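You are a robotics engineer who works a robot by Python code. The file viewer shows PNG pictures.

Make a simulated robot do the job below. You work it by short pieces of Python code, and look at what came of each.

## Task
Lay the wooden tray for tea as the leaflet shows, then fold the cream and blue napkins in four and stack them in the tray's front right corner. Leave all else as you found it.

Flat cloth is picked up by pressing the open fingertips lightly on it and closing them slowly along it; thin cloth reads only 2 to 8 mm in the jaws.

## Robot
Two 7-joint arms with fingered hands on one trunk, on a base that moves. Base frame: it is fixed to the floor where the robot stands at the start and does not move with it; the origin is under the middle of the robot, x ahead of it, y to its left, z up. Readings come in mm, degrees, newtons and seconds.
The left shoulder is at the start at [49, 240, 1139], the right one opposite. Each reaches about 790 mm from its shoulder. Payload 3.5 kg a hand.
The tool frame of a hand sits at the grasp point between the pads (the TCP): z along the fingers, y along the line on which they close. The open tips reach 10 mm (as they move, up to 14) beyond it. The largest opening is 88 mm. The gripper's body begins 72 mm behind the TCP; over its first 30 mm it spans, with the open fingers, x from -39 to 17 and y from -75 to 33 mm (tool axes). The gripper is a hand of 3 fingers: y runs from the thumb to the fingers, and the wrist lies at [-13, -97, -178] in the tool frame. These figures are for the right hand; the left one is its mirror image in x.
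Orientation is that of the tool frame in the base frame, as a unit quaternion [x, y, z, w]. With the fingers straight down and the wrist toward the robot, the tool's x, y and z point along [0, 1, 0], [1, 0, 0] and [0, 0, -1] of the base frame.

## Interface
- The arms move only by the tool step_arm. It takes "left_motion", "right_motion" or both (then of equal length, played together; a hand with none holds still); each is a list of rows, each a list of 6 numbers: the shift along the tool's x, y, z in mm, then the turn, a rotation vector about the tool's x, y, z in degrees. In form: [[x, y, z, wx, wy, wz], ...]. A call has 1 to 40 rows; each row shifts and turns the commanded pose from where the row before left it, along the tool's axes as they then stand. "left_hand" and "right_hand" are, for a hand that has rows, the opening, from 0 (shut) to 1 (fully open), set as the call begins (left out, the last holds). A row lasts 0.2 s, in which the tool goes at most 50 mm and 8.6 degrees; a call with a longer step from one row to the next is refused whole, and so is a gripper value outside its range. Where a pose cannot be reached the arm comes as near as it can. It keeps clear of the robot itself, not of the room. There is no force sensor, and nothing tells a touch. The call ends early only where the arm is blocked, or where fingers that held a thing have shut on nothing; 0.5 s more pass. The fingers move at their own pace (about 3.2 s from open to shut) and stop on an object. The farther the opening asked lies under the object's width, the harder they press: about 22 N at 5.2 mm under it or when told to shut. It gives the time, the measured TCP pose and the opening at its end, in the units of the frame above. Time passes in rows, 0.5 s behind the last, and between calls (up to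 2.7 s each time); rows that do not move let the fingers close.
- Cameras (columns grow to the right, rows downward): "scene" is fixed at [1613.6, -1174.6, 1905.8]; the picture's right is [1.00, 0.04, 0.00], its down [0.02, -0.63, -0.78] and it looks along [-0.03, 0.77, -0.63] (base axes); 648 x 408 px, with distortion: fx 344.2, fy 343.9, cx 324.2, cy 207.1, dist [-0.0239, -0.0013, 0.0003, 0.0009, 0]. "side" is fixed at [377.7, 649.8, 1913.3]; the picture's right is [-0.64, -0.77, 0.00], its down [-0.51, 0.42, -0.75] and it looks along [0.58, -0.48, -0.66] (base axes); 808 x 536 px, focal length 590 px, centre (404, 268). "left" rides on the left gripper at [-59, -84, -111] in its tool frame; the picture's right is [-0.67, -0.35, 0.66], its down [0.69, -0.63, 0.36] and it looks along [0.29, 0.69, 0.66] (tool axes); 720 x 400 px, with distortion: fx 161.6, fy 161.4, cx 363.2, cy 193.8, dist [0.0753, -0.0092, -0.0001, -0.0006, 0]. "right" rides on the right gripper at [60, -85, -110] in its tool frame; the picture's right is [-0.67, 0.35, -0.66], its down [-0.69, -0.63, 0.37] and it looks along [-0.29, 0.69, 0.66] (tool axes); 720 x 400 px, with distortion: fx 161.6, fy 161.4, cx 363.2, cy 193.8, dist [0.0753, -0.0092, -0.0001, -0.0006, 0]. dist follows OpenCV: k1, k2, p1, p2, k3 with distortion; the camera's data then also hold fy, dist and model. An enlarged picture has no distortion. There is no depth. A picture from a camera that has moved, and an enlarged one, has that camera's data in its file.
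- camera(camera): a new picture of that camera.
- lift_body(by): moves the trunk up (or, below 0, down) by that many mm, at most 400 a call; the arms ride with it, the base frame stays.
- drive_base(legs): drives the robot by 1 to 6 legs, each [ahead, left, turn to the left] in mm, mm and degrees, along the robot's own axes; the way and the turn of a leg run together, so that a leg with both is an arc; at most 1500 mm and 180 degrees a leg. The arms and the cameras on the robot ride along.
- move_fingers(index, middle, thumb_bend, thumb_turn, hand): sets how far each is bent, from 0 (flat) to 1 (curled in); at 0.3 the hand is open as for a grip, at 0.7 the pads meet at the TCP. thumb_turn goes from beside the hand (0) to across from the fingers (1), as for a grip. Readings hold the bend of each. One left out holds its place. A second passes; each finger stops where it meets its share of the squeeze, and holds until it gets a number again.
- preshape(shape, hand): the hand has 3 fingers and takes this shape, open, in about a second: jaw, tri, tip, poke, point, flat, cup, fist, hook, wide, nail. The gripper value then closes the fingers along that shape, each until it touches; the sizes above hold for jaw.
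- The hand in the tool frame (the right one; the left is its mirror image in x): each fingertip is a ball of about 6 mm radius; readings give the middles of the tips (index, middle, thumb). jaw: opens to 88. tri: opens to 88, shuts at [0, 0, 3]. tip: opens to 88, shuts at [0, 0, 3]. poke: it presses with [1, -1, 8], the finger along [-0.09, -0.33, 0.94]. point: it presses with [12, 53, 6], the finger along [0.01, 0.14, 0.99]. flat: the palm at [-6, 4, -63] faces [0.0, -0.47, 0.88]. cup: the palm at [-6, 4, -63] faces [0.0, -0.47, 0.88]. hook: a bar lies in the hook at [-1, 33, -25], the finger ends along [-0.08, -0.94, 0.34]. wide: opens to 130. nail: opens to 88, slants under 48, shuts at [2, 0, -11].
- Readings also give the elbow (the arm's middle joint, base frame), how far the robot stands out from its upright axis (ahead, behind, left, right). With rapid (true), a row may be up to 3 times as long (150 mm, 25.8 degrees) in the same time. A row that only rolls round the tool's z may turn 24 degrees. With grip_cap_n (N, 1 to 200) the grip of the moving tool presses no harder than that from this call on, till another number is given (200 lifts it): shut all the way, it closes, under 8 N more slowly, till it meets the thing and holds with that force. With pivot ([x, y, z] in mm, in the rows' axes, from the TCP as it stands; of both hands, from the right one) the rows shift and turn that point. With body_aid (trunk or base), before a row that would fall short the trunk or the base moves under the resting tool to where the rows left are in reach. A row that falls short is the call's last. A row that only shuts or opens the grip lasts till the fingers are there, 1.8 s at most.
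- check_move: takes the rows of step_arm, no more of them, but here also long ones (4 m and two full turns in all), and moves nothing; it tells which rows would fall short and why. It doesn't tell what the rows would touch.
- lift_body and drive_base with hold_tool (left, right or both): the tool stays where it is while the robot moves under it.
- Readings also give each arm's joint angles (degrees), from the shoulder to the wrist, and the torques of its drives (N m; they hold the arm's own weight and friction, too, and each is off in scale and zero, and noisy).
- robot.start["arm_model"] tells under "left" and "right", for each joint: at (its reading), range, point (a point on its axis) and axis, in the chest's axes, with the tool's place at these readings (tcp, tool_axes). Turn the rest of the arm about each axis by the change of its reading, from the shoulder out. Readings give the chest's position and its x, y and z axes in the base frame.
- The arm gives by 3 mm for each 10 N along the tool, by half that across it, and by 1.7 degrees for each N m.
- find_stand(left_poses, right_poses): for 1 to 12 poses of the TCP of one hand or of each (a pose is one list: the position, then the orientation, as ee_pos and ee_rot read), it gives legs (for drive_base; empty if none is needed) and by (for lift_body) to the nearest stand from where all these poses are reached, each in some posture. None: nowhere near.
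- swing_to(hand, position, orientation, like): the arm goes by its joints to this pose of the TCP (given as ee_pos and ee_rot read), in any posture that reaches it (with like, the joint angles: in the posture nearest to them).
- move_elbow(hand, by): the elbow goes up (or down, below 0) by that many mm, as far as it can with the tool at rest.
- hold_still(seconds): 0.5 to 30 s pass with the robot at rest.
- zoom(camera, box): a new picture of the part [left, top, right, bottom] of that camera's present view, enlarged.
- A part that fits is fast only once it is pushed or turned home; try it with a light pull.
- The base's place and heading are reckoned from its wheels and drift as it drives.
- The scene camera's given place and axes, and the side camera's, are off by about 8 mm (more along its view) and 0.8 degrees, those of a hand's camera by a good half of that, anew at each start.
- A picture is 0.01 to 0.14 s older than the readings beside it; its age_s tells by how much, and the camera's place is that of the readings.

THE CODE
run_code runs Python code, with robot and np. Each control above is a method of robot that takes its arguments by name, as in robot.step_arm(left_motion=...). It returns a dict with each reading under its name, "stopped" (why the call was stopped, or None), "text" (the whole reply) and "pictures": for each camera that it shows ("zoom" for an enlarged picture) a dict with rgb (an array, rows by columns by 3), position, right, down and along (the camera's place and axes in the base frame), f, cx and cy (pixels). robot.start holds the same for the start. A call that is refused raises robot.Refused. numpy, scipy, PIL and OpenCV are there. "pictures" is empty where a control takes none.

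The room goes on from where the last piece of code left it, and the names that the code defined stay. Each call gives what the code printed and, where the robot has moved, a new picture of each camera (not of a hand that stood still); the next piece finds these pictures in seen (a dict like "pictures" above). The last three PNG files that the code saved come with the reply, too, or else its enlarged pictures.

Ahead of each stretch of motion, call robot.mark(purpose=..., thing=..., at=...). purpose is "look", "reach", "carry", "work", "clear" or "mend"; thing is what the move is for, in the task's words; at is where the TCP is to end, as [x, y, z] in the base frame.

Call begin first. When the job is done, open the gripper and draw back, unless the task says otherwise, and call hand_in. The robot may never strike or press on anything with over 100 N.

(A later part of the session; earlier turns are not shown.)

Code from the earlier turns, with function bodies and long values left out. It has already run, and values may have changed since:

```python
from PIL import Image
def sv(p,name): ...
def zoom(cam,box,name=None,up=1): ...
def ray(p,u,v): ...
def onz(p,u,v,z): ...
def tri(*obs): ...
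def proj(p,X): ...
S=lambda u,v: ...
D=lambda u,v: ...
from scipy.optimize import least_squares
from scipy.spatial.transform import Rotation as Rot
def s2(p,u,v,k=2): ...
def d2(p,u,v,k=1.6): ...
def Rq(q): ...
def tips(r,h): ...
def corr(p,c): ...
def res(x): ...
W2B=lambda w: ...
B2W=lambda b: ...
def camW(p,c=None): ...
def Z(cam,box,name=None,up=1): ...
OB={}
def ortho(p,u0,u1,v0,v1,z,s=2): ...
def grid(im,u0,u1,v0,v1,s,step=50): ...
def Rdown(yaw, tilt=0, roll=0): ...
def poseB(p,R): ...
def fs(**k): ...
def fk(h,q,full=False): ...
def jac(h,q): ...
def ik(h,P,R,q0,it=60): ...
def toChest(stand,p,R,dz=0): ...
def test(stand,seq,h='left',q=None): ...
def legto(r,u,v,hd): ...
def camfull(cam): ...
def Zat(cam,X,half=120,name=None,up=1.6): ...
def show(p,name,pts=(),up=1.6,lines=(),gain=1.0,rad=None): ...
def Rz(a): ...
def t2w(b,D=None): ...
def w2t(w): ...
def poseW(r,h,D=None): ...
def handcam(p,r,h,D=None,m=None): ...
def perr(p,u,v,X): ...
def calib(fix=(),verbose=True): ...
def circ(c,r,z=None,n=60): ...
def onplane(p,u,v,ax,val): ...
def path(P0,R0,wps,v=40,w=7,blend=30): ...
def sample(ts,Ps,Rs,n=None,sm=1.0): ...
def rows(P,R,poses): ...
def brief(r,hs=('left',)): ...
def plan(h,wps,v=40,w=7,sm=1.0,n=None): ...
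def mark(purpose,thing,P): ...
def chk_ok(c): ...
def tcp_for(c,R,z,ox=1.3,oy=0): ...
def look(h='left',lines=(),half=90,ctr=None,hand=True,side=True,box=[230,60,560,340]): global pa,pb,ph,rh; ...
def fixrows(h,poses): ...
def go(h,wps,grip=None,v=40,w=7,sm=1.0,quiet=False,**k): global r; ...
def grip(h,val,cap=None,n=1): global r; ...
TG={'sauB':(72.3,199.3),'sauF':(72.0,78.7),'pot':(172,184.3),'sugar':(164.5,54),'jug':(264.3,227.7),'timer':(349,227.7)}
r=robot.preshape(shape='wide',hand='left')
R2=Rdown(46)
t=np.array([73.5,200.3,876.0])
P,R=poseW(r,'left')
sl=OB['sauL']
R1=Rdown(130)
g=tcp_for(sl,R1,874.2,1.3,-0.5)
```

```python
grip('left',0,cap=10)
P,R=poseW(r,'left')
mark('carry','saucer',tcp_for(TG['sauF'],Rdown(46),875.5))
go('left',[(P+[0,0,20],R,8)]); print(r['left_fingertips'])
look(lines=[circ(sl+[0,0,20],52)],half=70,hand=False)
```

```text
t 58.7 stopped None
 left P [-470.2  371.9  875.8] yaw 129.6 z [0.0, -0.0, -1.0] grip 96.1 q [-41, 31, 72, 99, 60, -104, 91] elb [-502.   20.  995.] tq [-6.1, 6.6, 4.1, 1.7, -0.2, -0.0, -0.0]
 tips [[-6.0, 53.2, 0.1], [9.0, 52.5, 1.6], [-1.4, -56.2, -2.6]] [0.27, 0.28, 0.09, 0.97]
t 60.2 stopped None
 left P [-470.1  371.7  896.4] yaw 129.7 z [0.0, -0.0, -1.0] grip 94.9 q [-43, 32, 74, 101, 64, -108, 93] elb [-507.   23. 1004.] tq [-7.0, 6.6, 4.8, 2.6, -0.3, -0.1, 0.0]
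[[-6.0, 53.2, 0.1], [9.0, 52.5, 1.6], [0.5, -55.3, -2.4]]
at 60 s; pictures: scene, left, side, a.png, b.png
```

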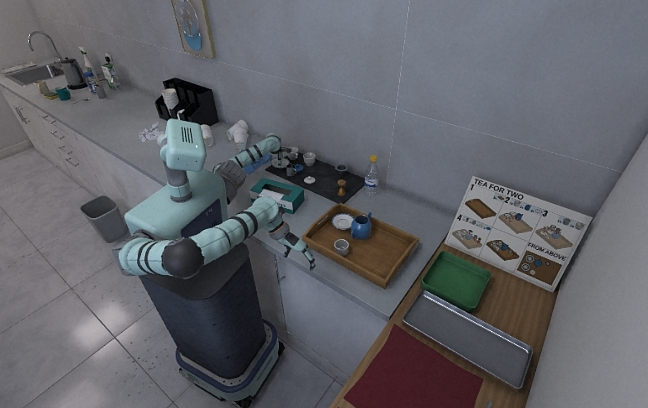

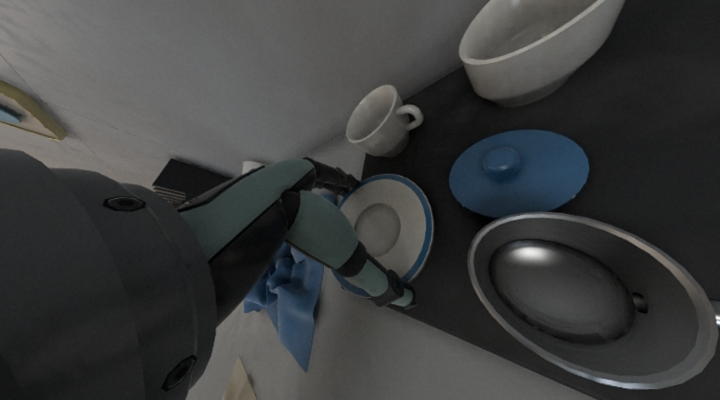

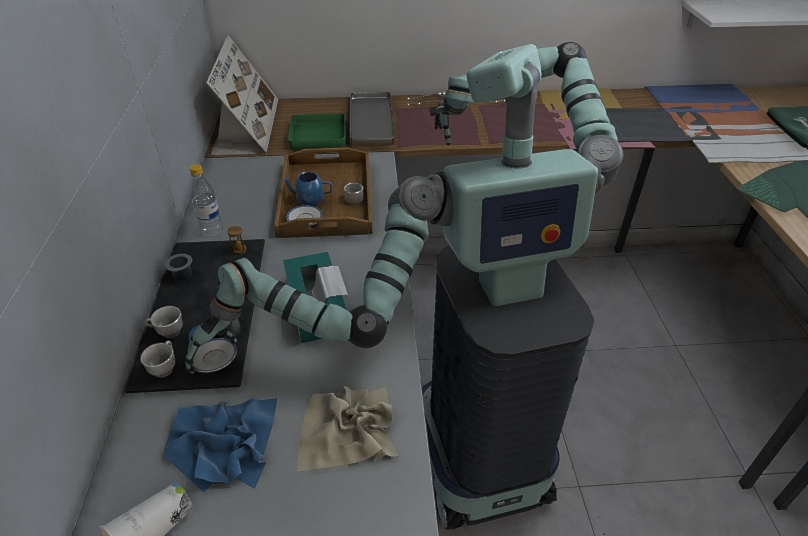

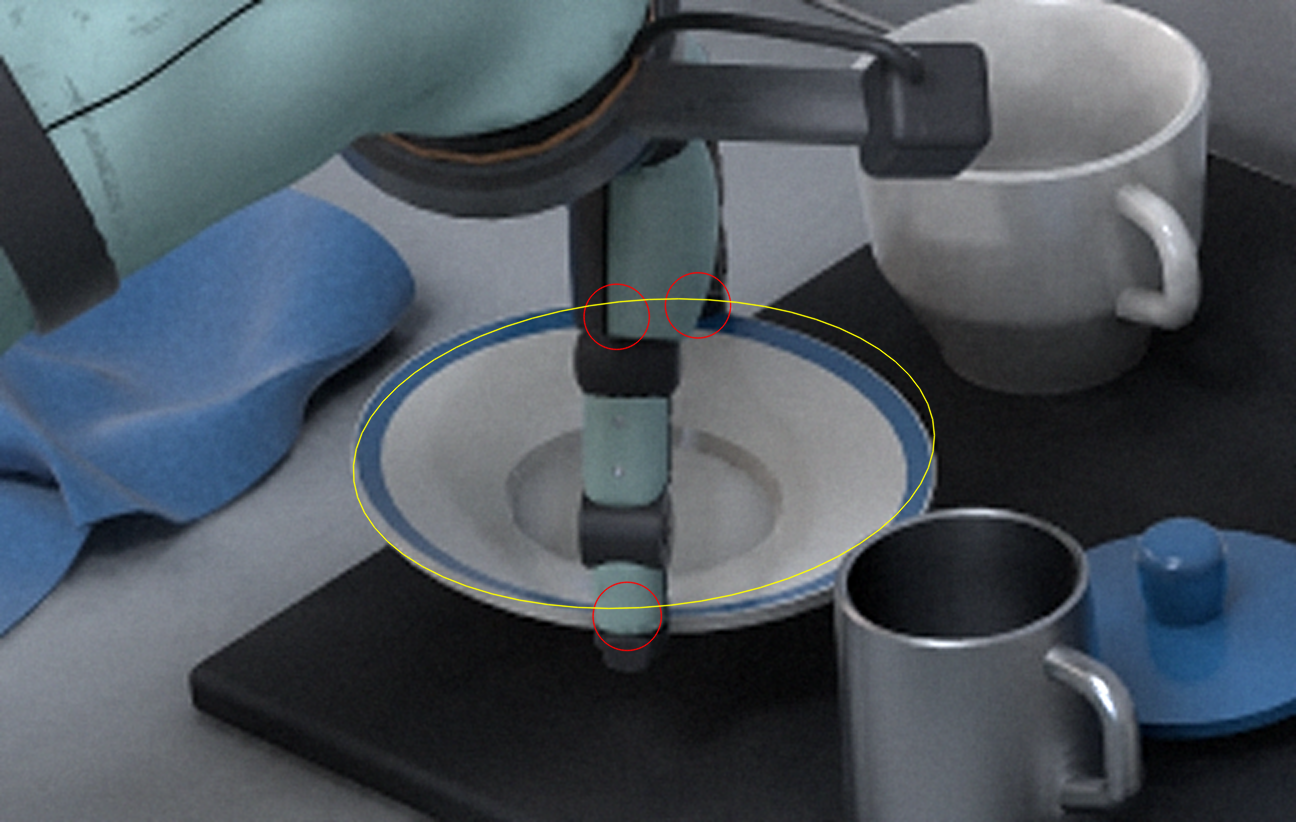

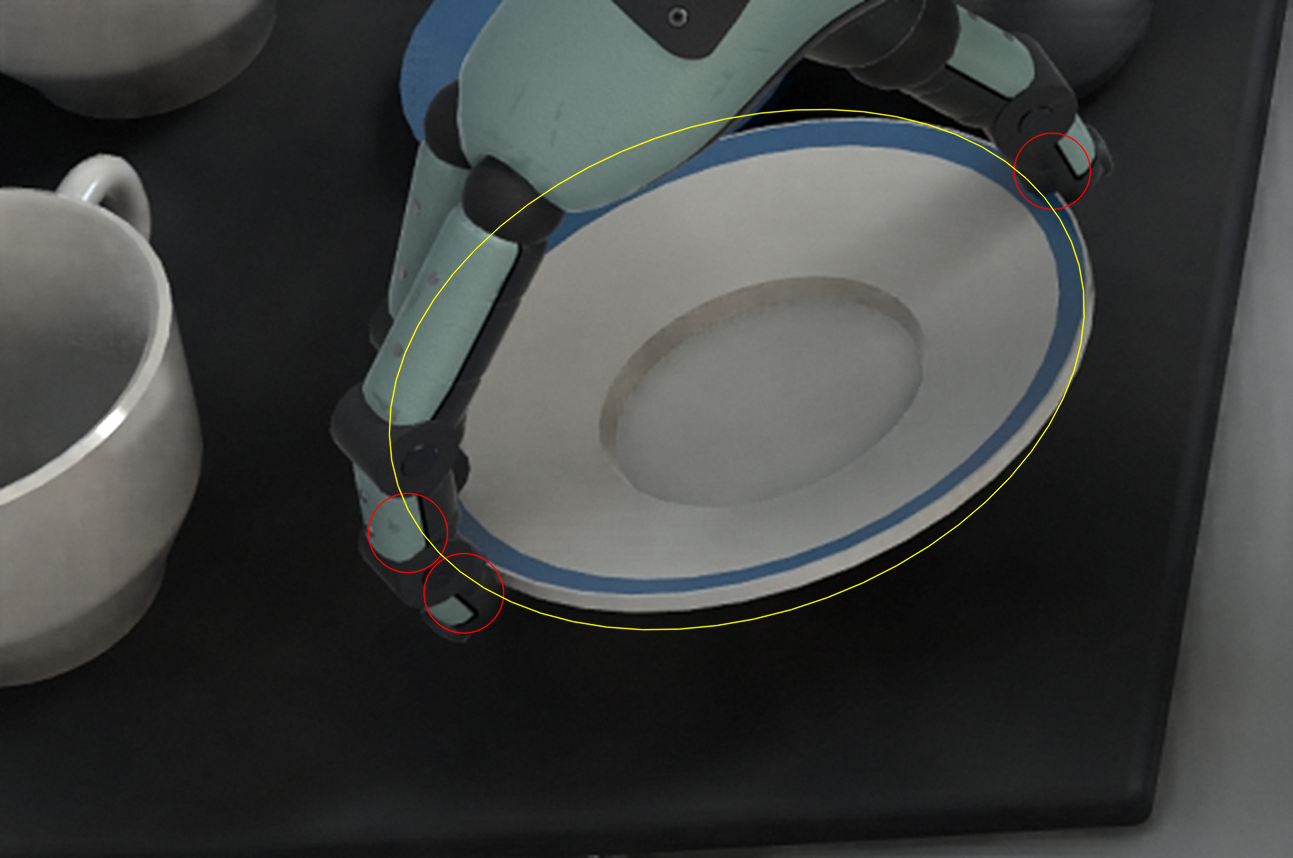

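```python
P,R=poseW(r,'left'); R2=Rdown(46)
t=tcp_for(TG['sauF'],R2,876,0.3,-1.5)
go('left',[(P+[0,-3,45],R,22),(P+[30,-15,100],Rdown(124),30),((-220,310,1000),Rdown(88)),((-20,170,985),Rdown(52)),(t+[0,0,80],R2,28),(t+[0,0,55],R2,18),(t+[0,0,15],R2,14),(t,R2,6)],v=36,w=6)
print(r['left_fingertips'])
look(lines=[circ((*TG['sauF'],879.3),52)],half=80,side=False)
```

```text
t 66.6 stopped None
 left P [ 72.5  79.  876.5] yaw 46.0 z [0.0, 0.0, -1.0] grip 94.2 q [-53, 138, 31, 129, 61, -65, 148] elb [-142.  140. 1278.] tq [6.8, 0.7, 2.8, -0.1, -0.2, -0.3, -0.0]
[[-4.6, 53.8, 1.4], [9.5, 52.1, 1.6], [0.0, -57.3, -2.5]]
at 67 s; pictures: scene, left, side, a.png, c.png
```

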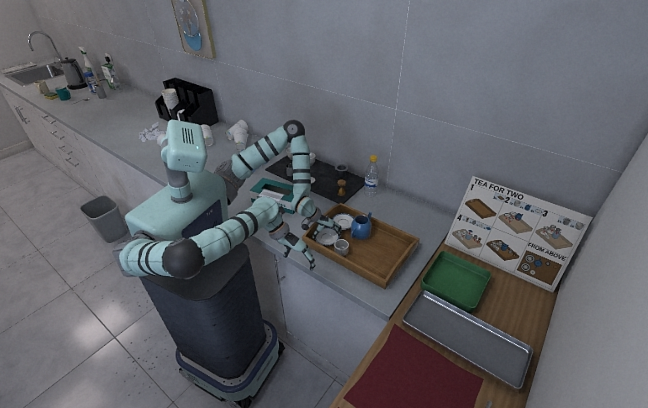

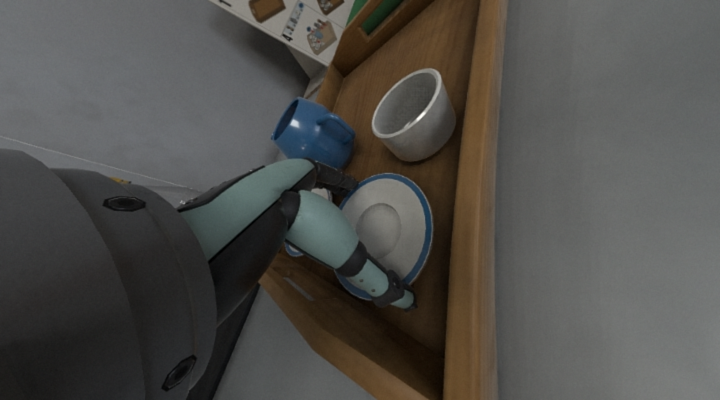

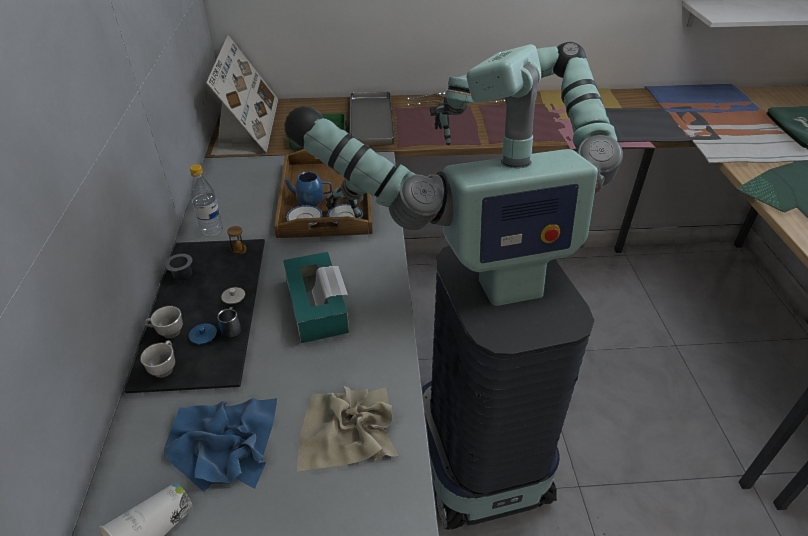

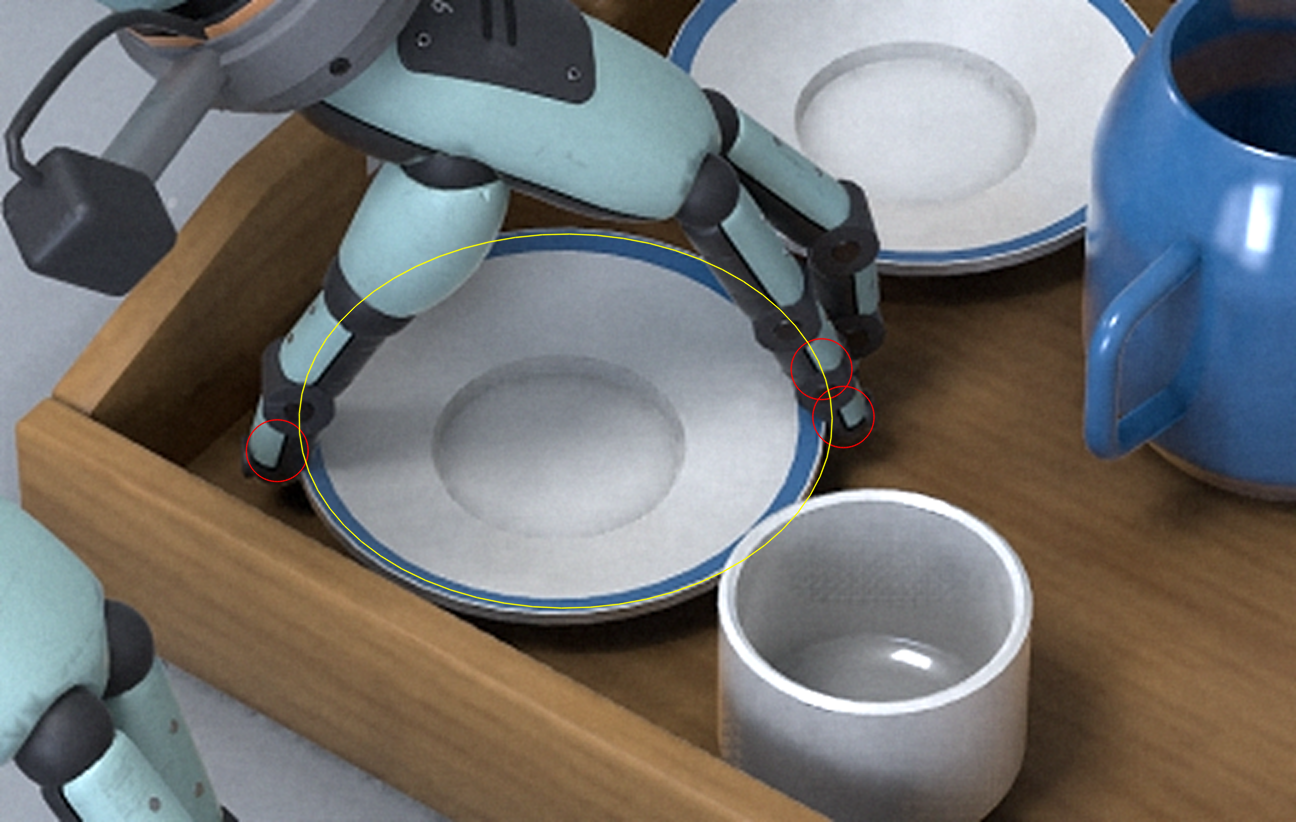

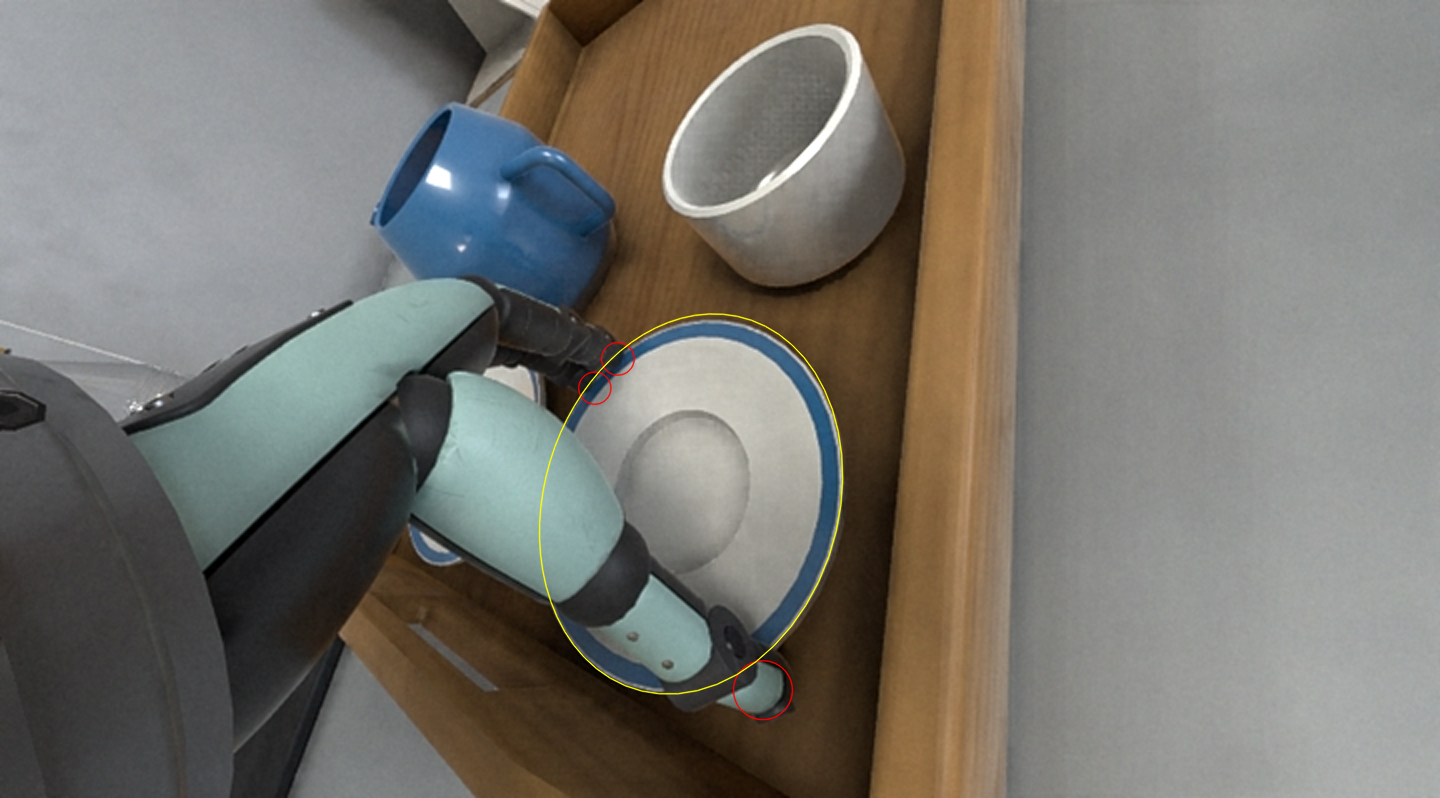

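```python
P,R=poseW(r,'left')
mark('clear','saucer',P+[0,0,80])
grip('left',0.9)
sn=OB['strainer']; R1=Rdown(35); g=tcp_for(sn,R1,910.8,1.3,0)
mark('reach','strainer',g)
go('left',[(P+[0,0,55],R,22),(P+[-20,25,100],R,35),((-110,370,990),Rdown(40)),(g+[0,-12,60],R1,35),(g+[0,0,25],R1,18),(g,R1,10)],grip=0.65,v=46)
print(r['left_fingertips'])
look(lines=[circ(sn,34)],half=70,hand=False)
trS=Zat('scene',(110,140,890),130); trD=Zat('side',(110,140,890),130)
```

```text
t 67.8 stopped None
 left P [ 72.7  79.1 876.6] yaw 46.0 z [-0.0, 0.0, -1.0] grip 116.9 q [-53, 138, 31, 129, 61, -65, 148] elb [-142.  140. 1278.] tq [6.3, 1.2, 3.0, -0.3, -0.2, -0.3, 0.0]
 tips [[-5.3, 64.6, -7.7], [8.4, 64.1, -6.6], [0.0, -65.4, -8.2]] [0.19, 0.21, 0.0, 1.0]
t 72.5 stopped None
 left P [-154.7  507.   911. ] yaw 35.0 z [0.0, -0.0, -1.0] grip 81.5 q [-7, 69, 51, 49, 97, -83, -11] elb [-327.  186. 1056.] tq [0.0, 12.0, 3.2, 2.8, 0.2, 0.2, 0.1]
[[-5.0, 46.7, 3.8], [9.2, 48.0, 2.2], [-0.7, -48.9, 1.9]]
at 73 s; pictures: scene, left, side, a.png, b.png
```

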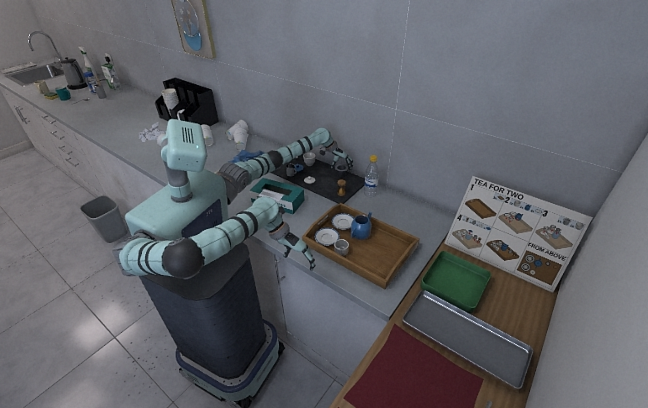

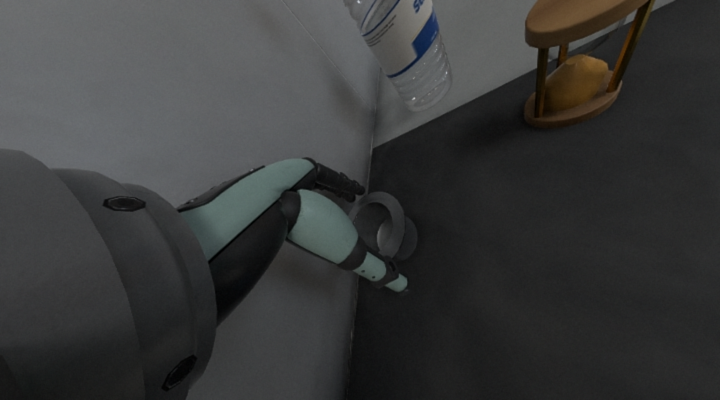

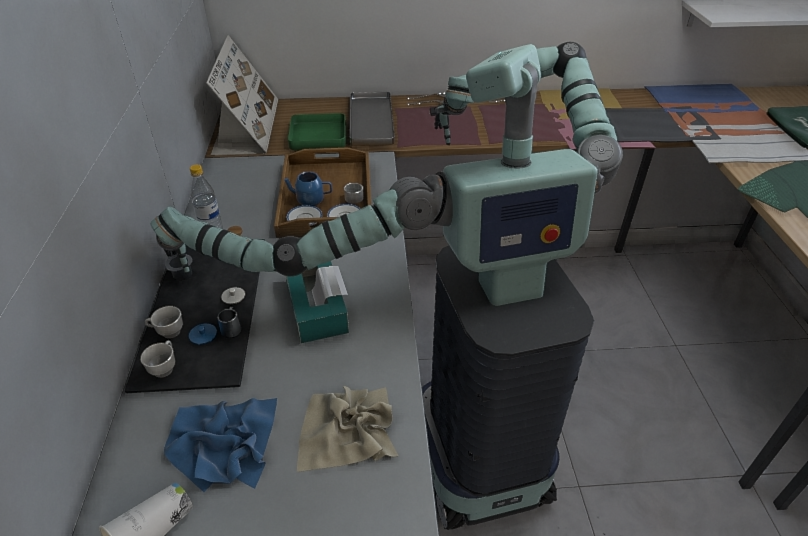

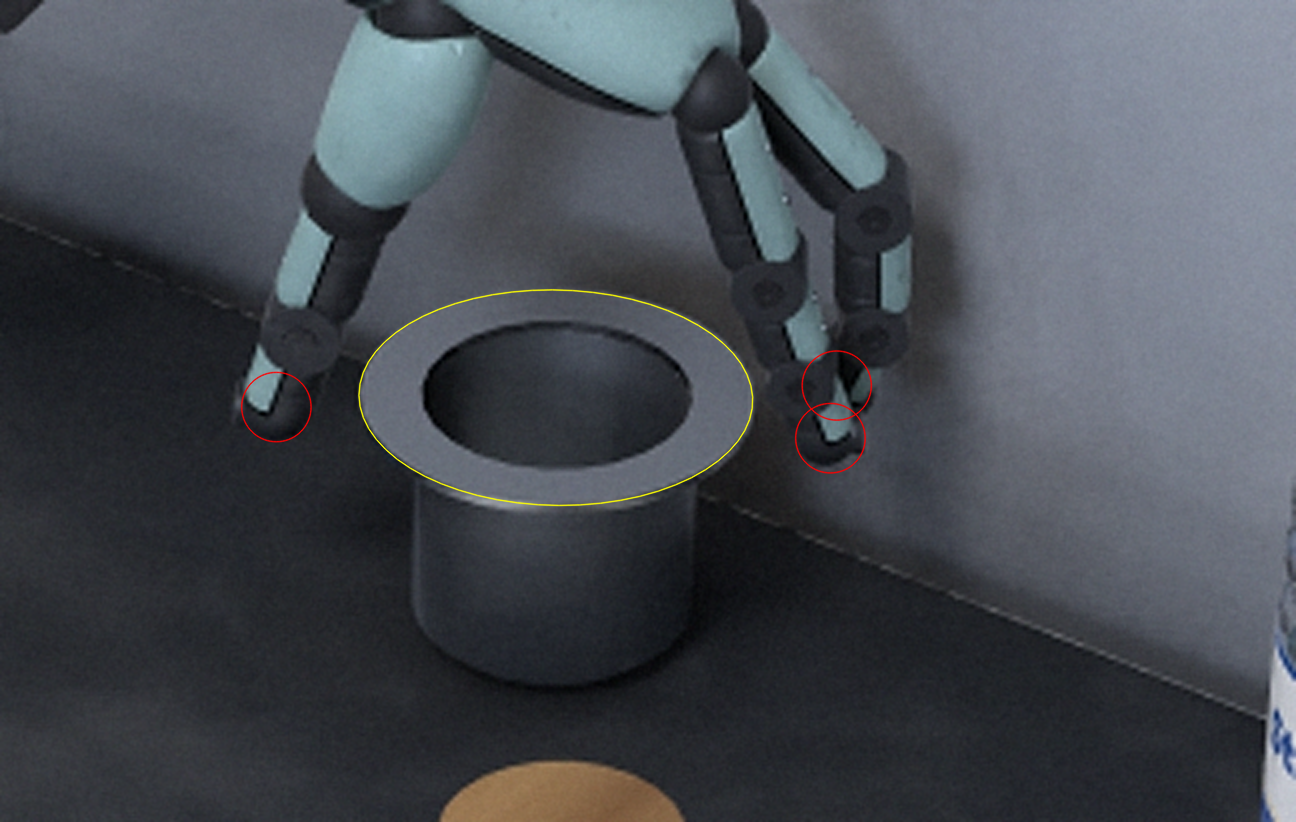

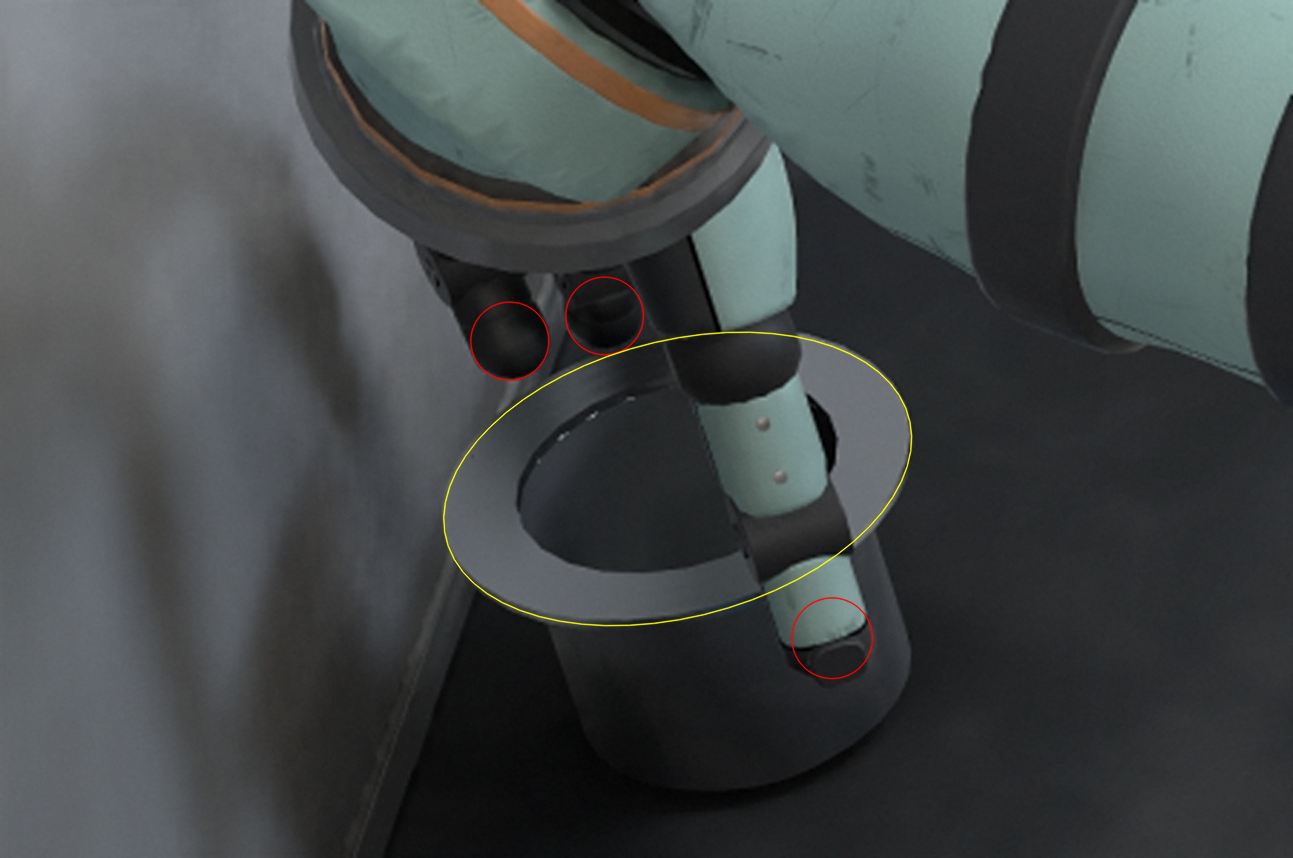

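```python
grip('left',0,cap=5)
if r['left_grip_width']>74: grip('left',0,cap=5)
P,R=poseW(r,'left')
mark('carry','strainer',(172,184,951))
go('left',[(P+[0,-2,22],R,9)]); print(r['left_fingertips'])
look(lines=[circ(sn+[0,-2,22],34),circ(sn+[0,-2,-24],24)],half=70,hand=True)
```

```text
t 74.0 stopped None
 left P [-154.9  506.9  911.3] yaw 35.0 z [0.0, -0.0, -1.0] grip 66.3 q [-7, 69, 51, 49, 97, -83, -11] elb [-327.  186. 1056.] tq [1.0, 12.1, 3.3, 2.4, 0.1, 0.2, 0.0]
 tips [[-5.7, 42.6, 4.8], [8.3, 38.9, 2.6], [-0.5, -34.6, 3.2]] [0.35, 0.4, 0.44, 0.99]
t 75.4 stopped None
 left P [-154.6  504.3  932.9] yaw 35.0 z [0.0, -0.0, -1.0] grip 67.3 q [-9, 71, 52, 52, 98, -85, -8] elb [-333.  187. 1065.] tq [0.1, 12.3, 3.5, 2.8, 0.2, 0.1, 0.0]
[[-5.0, 41.8, 4.5], [9.6, 38.6, 2.8], [0.5, -35.4, 3.0]]
at 75 s; pictures: scene, left, side, a.png, b.png, c.png
```

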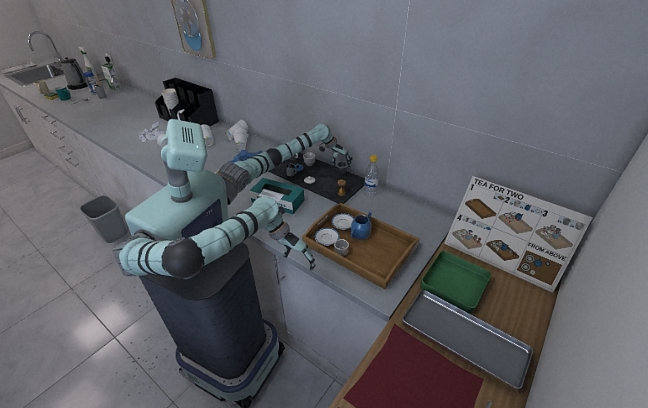

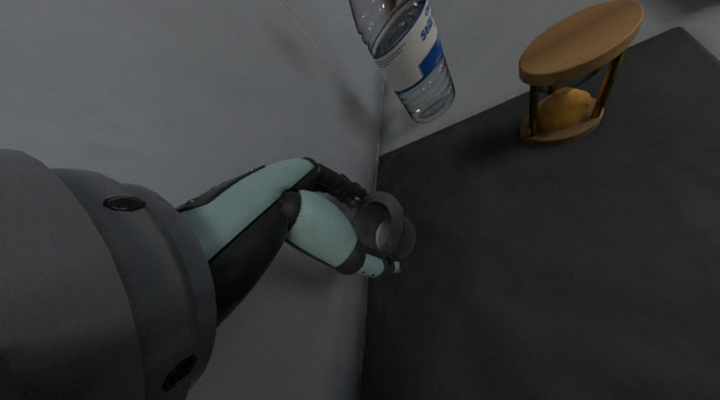

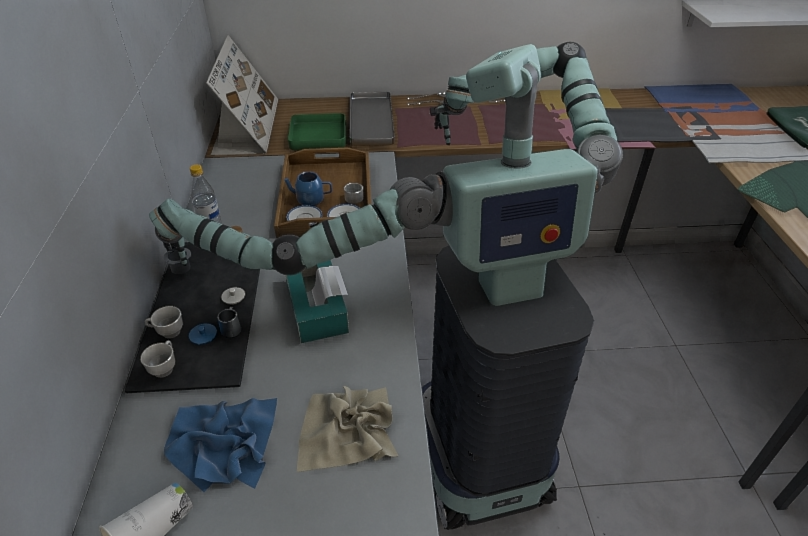

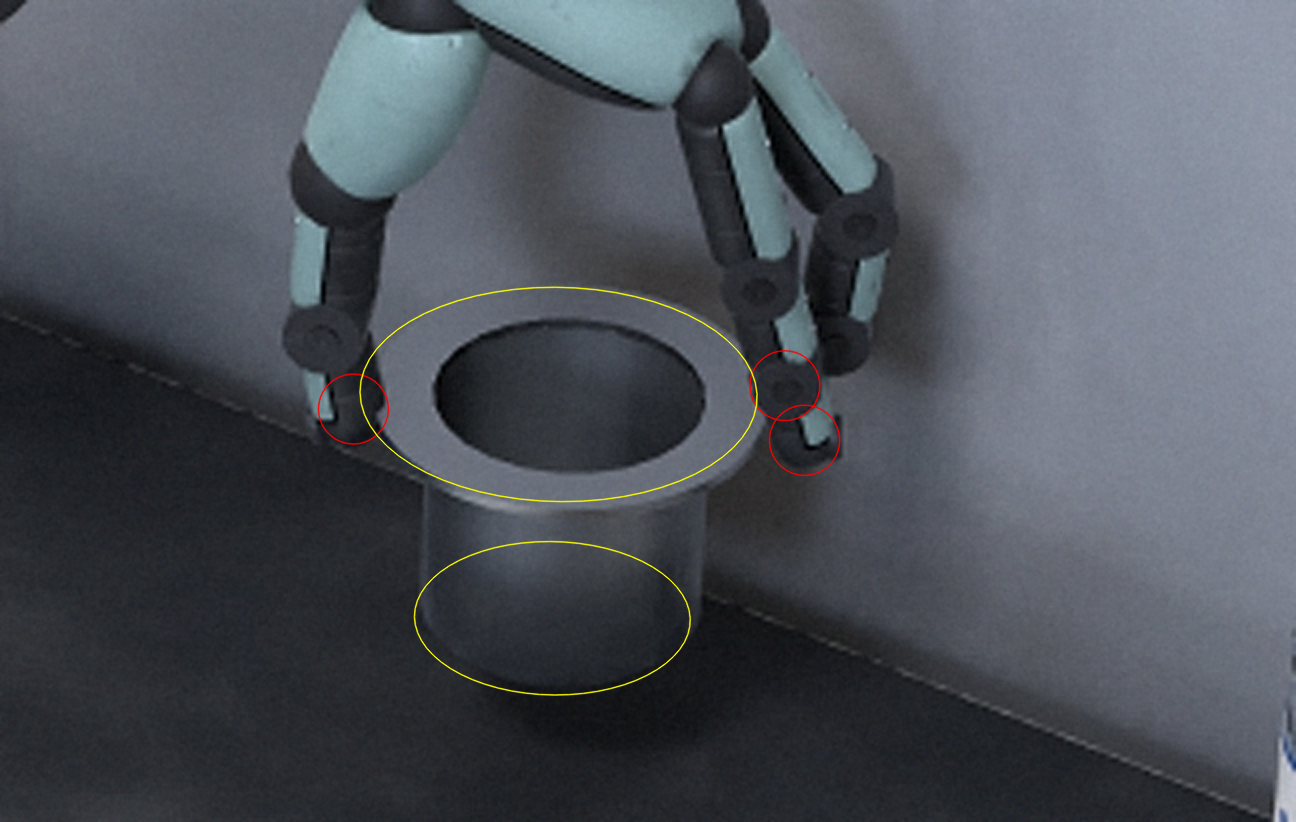

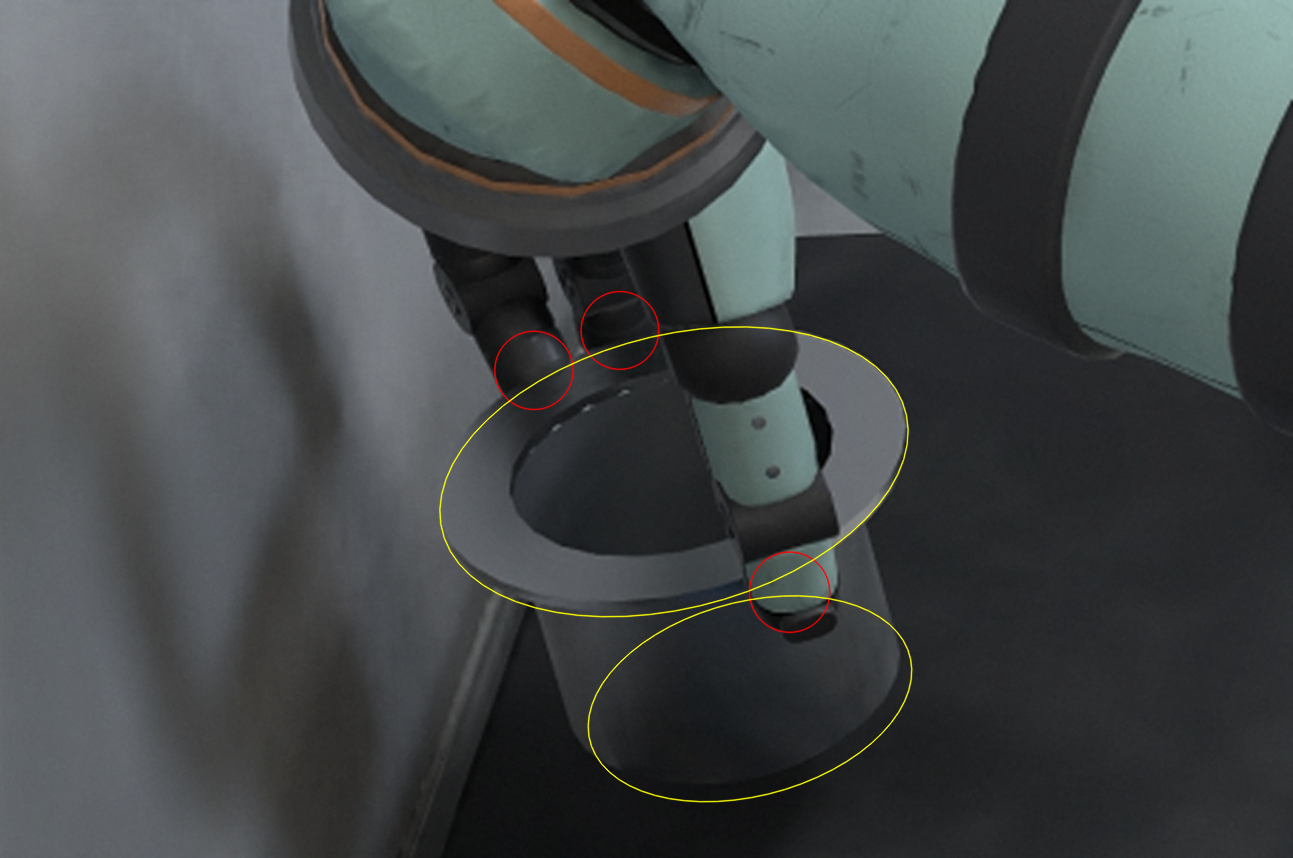

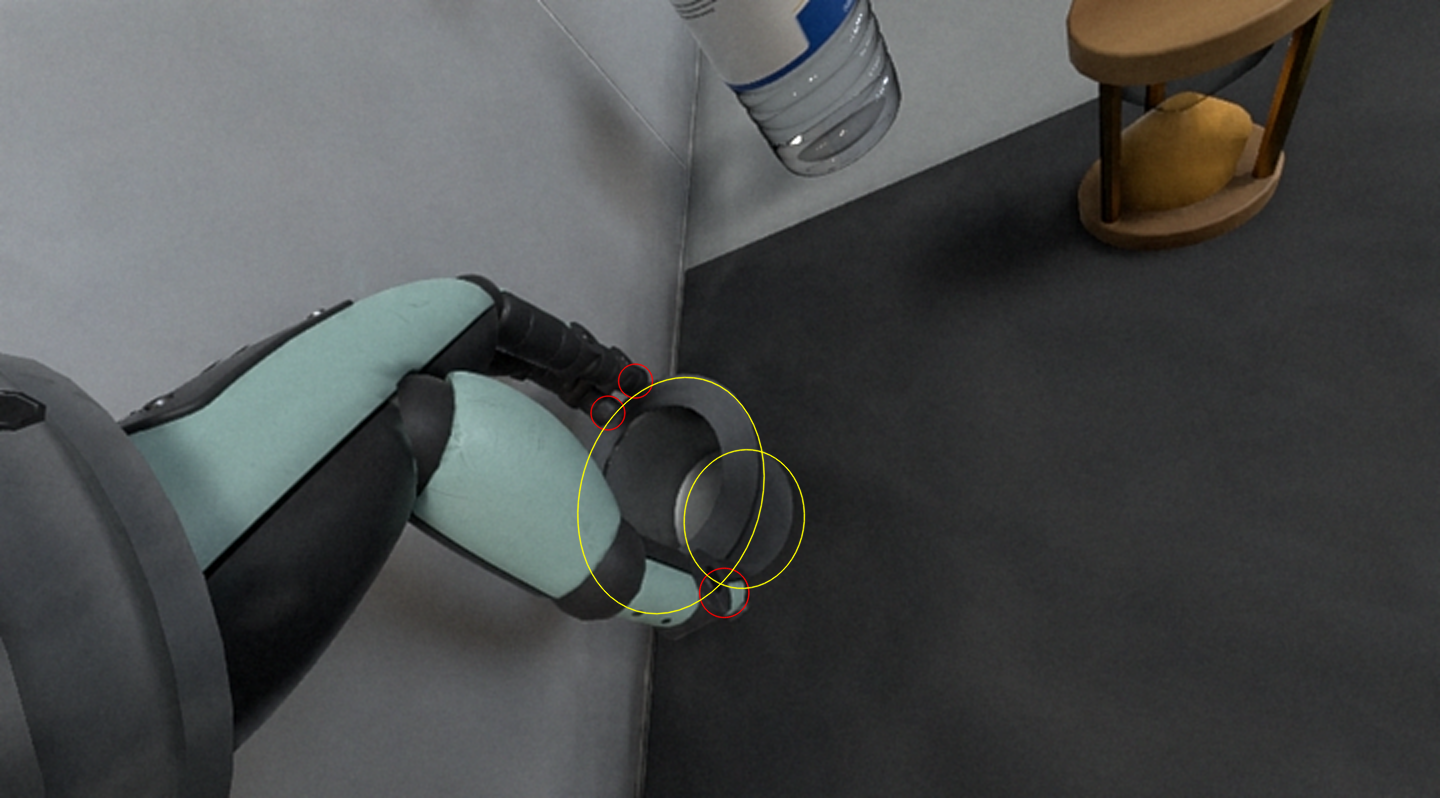

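```python
from scipy.ndimage import map_coordinates, gaussian_filter
def circ3(c,r,tl=(0,0),n=72,closed=False):
    t=np.linspace(0,2*np.pi,n,endpoint=closed); R=Rot.from_rotvec(np.radians([tl[0],tl[1],0])).as_matrix()
    return np.array(c)+np.stack([r*np.cos(t),r*np.sin(t),0*t],1)@R.T
def fitcirc(cams,c,rad,band=2.5,free='xy',tl=(0,0),iters=4):
    x=np.r_[c,rad,tl].astype(float); idx=[i for i,k in enumerate('xyzrab') if k in free]
    G=[gaussian_filter(p['rgb'].astype(float),(1,1,0)) for p in cams]
    for it in range(iters):
        obs=[]
        for p,g in zip(cams,G):
            X=circ3(x[:3],x[3],x[4:]); uv=proj(p,X); tg=np.roll(uv,-1,0)-np.roll(uv,1,0); nn=np.stack([tg[:,1],-tg[:,0]],1); nn/=np.linalg.norm(nn,axis=1)[:,None]
            sc=p['f']/((x[:3]-p['position'])@p['along']); b=max(band*sc*(0.75**it),1.5); s=np.linspace(-b,b,31)
            Q=uv[:,None]+nn[:,None]*s[None,:,None]
            I=np.stack([map_coordinates(g[...,k],[Q[...,1],Q[...,0]],order=1) for k in range(3)],-1)
            D=np.linalg.norm(np.gradient(I,s,axis=1),axis=-1); k=D.argmax(1); wgt=np.minimum(D.max(1)/4,1)*((k>0)&(k<30))
            obs.append((p,uv+nn*s[k][:,None],nn,wgt,sc))
        def res(y):
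            z=x.copy(); z[idx]=y; X=circ3(z[:3],z[3],z[4:])
            return np.concatenate([((proj(p,X)-q)*nn).sum(1)*w/sc for p,q,nn,w,sc in obs])
        so=least_squares(res,x[idx],loss='cauchy',f_scale=.4); x[idx]=so.x
    return x
potc=fitcirc([trS,trD],(172.5,185,949),27.2,free='xyzr'); print('pot',potc)
sugc=fitcirc([trS,trD],(166,52,908.5),26.5,free='xyzr'); print('sugar',sugc)
sB=fitcirc([trS],(72,198.5,878.7),52.3,free='xy'); sF=fitcirc([trS],(72,78.7,878.7),52.3,free='xy'); print(sB,sF)
LS=[circ3(x[:3],x[3],closed=True) for x in(potc,sugc,sB,sF)]
show(trS,'a.png',up=2,lines=LS,gain=1.5); show(trD,'b.png',up=1.6,lines=LS,gain=1.5)
sx=fitcirc([pa,pb],(-154.5,507,932),23.3,free='xyzrab'); print('strainer',sx)
P,R=poseW(r,'left'); print(R.T@(sx[:3]-P))
i1=show(pa,None,up=1.3,lines=[circ3(sx[:3],q,sx[4:],closed=True) for q in(sx[3],34)],gain=1.8); i2=show(pb,None,up=1,lines=[circ3(sx[:3],q,sx[4:],closed=True) for q in(sx[3],34)],gain=1.8)
Image.fromarray(np.hstack([i1[:530],i2[:530]])).save('c.png')
```

```text
pot [170.8 186.4 947.9  27.6   0.    0. ]
sugar [164.4  51.7 908.7  27.5   0.    0. ]
[ 71.7 198.4 878.7  52.3   0.    0. ] [ 71.1  78.  878.7  52.3   0.    0. ]
strainer [-154.8  507.2  932.2   23.2    1.1    2.3]
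[2.5 1.6 0.7]
at 75 s; pictures: a.png, b.png, c.png
```

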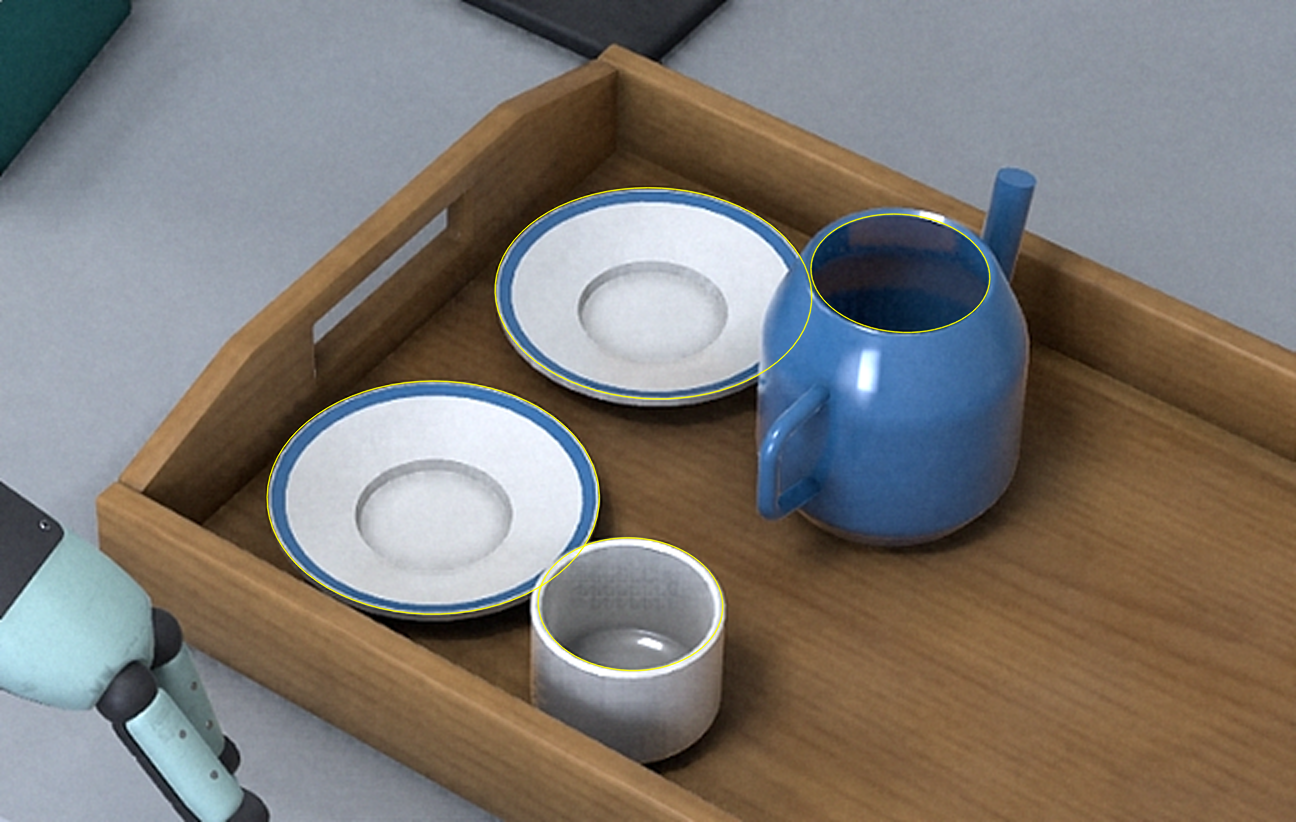

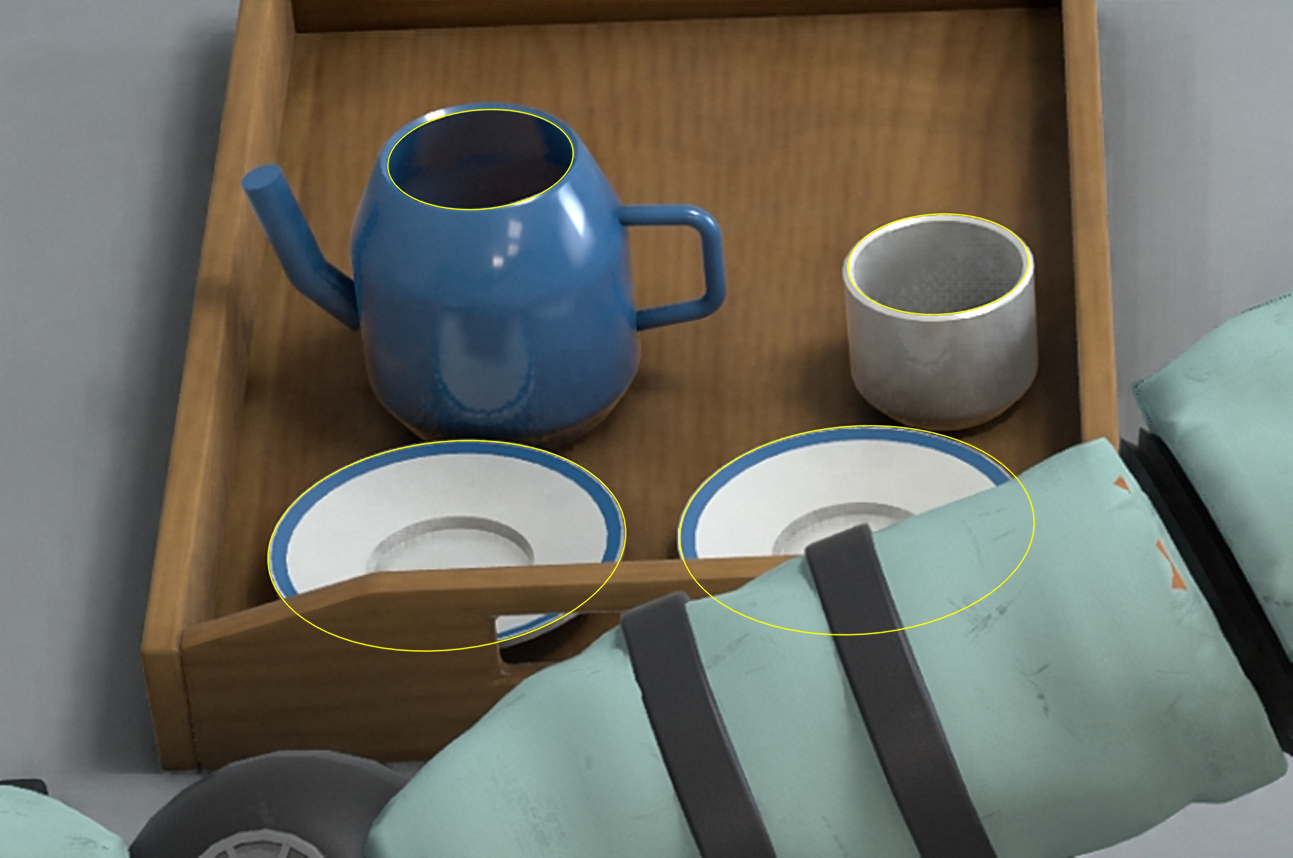

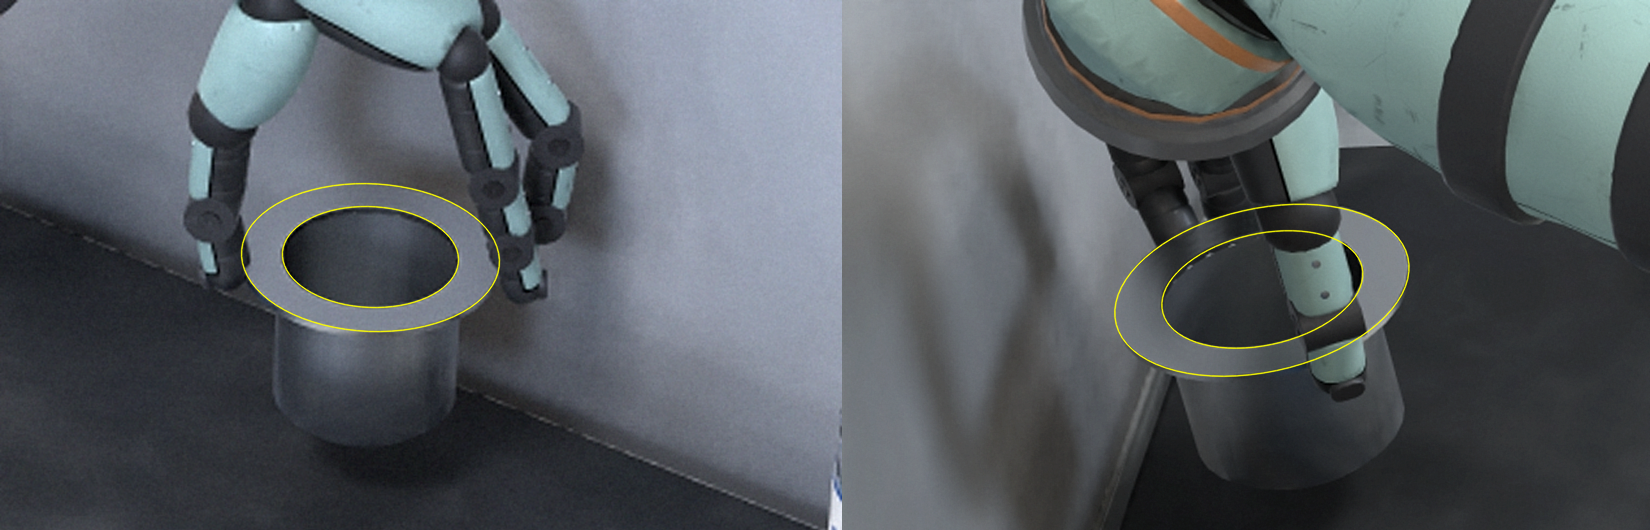

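```python
P,R=poseW(r,'left'); off=R.T@(sx[:3]-P)
R2=Rot.from_rotvec(np.radians([sx[4],sx[5],0])).as_matrix().T@R
t=np.array([potc[0],potc[1],1003])-R2@off
go('left',[(P+[0,-15,50],R,22),(P+[30,-80,92],R2,32),((20,290,1030),R2),(t+[-12,10,20],R2,28),(t,R2,12)],v=38)
cc=np.array([potc[0],potc[1],1003])
look(lines=[circ(cc,34),circ(cc,24.5,957),circ(cc,27.4,948.5)],half=80,ctr=cc-[0,0,20],hand=False)
sx2=fitcirc([pa,pb],cc,23.2,free='xyzab'); print(sx2)
```

```text
t 79.7 stopped None
 left P [ 170.9  183.7 1004.2] yaw 35.0 z [0.04, -0.02, -1.0] grip 67.0 q [-31, 135, 20, 101, 96, -39, 80] elb [-181.  137. 1314.] tq [7.5, 3.6, 3.8, -2.1, -0.1, 0.0, -0.0]
[ 170.6  187.4 1003.6   23.2   -0.     0.1]
at 80 s; pictures: scene, left, side, a.png, b.png
```

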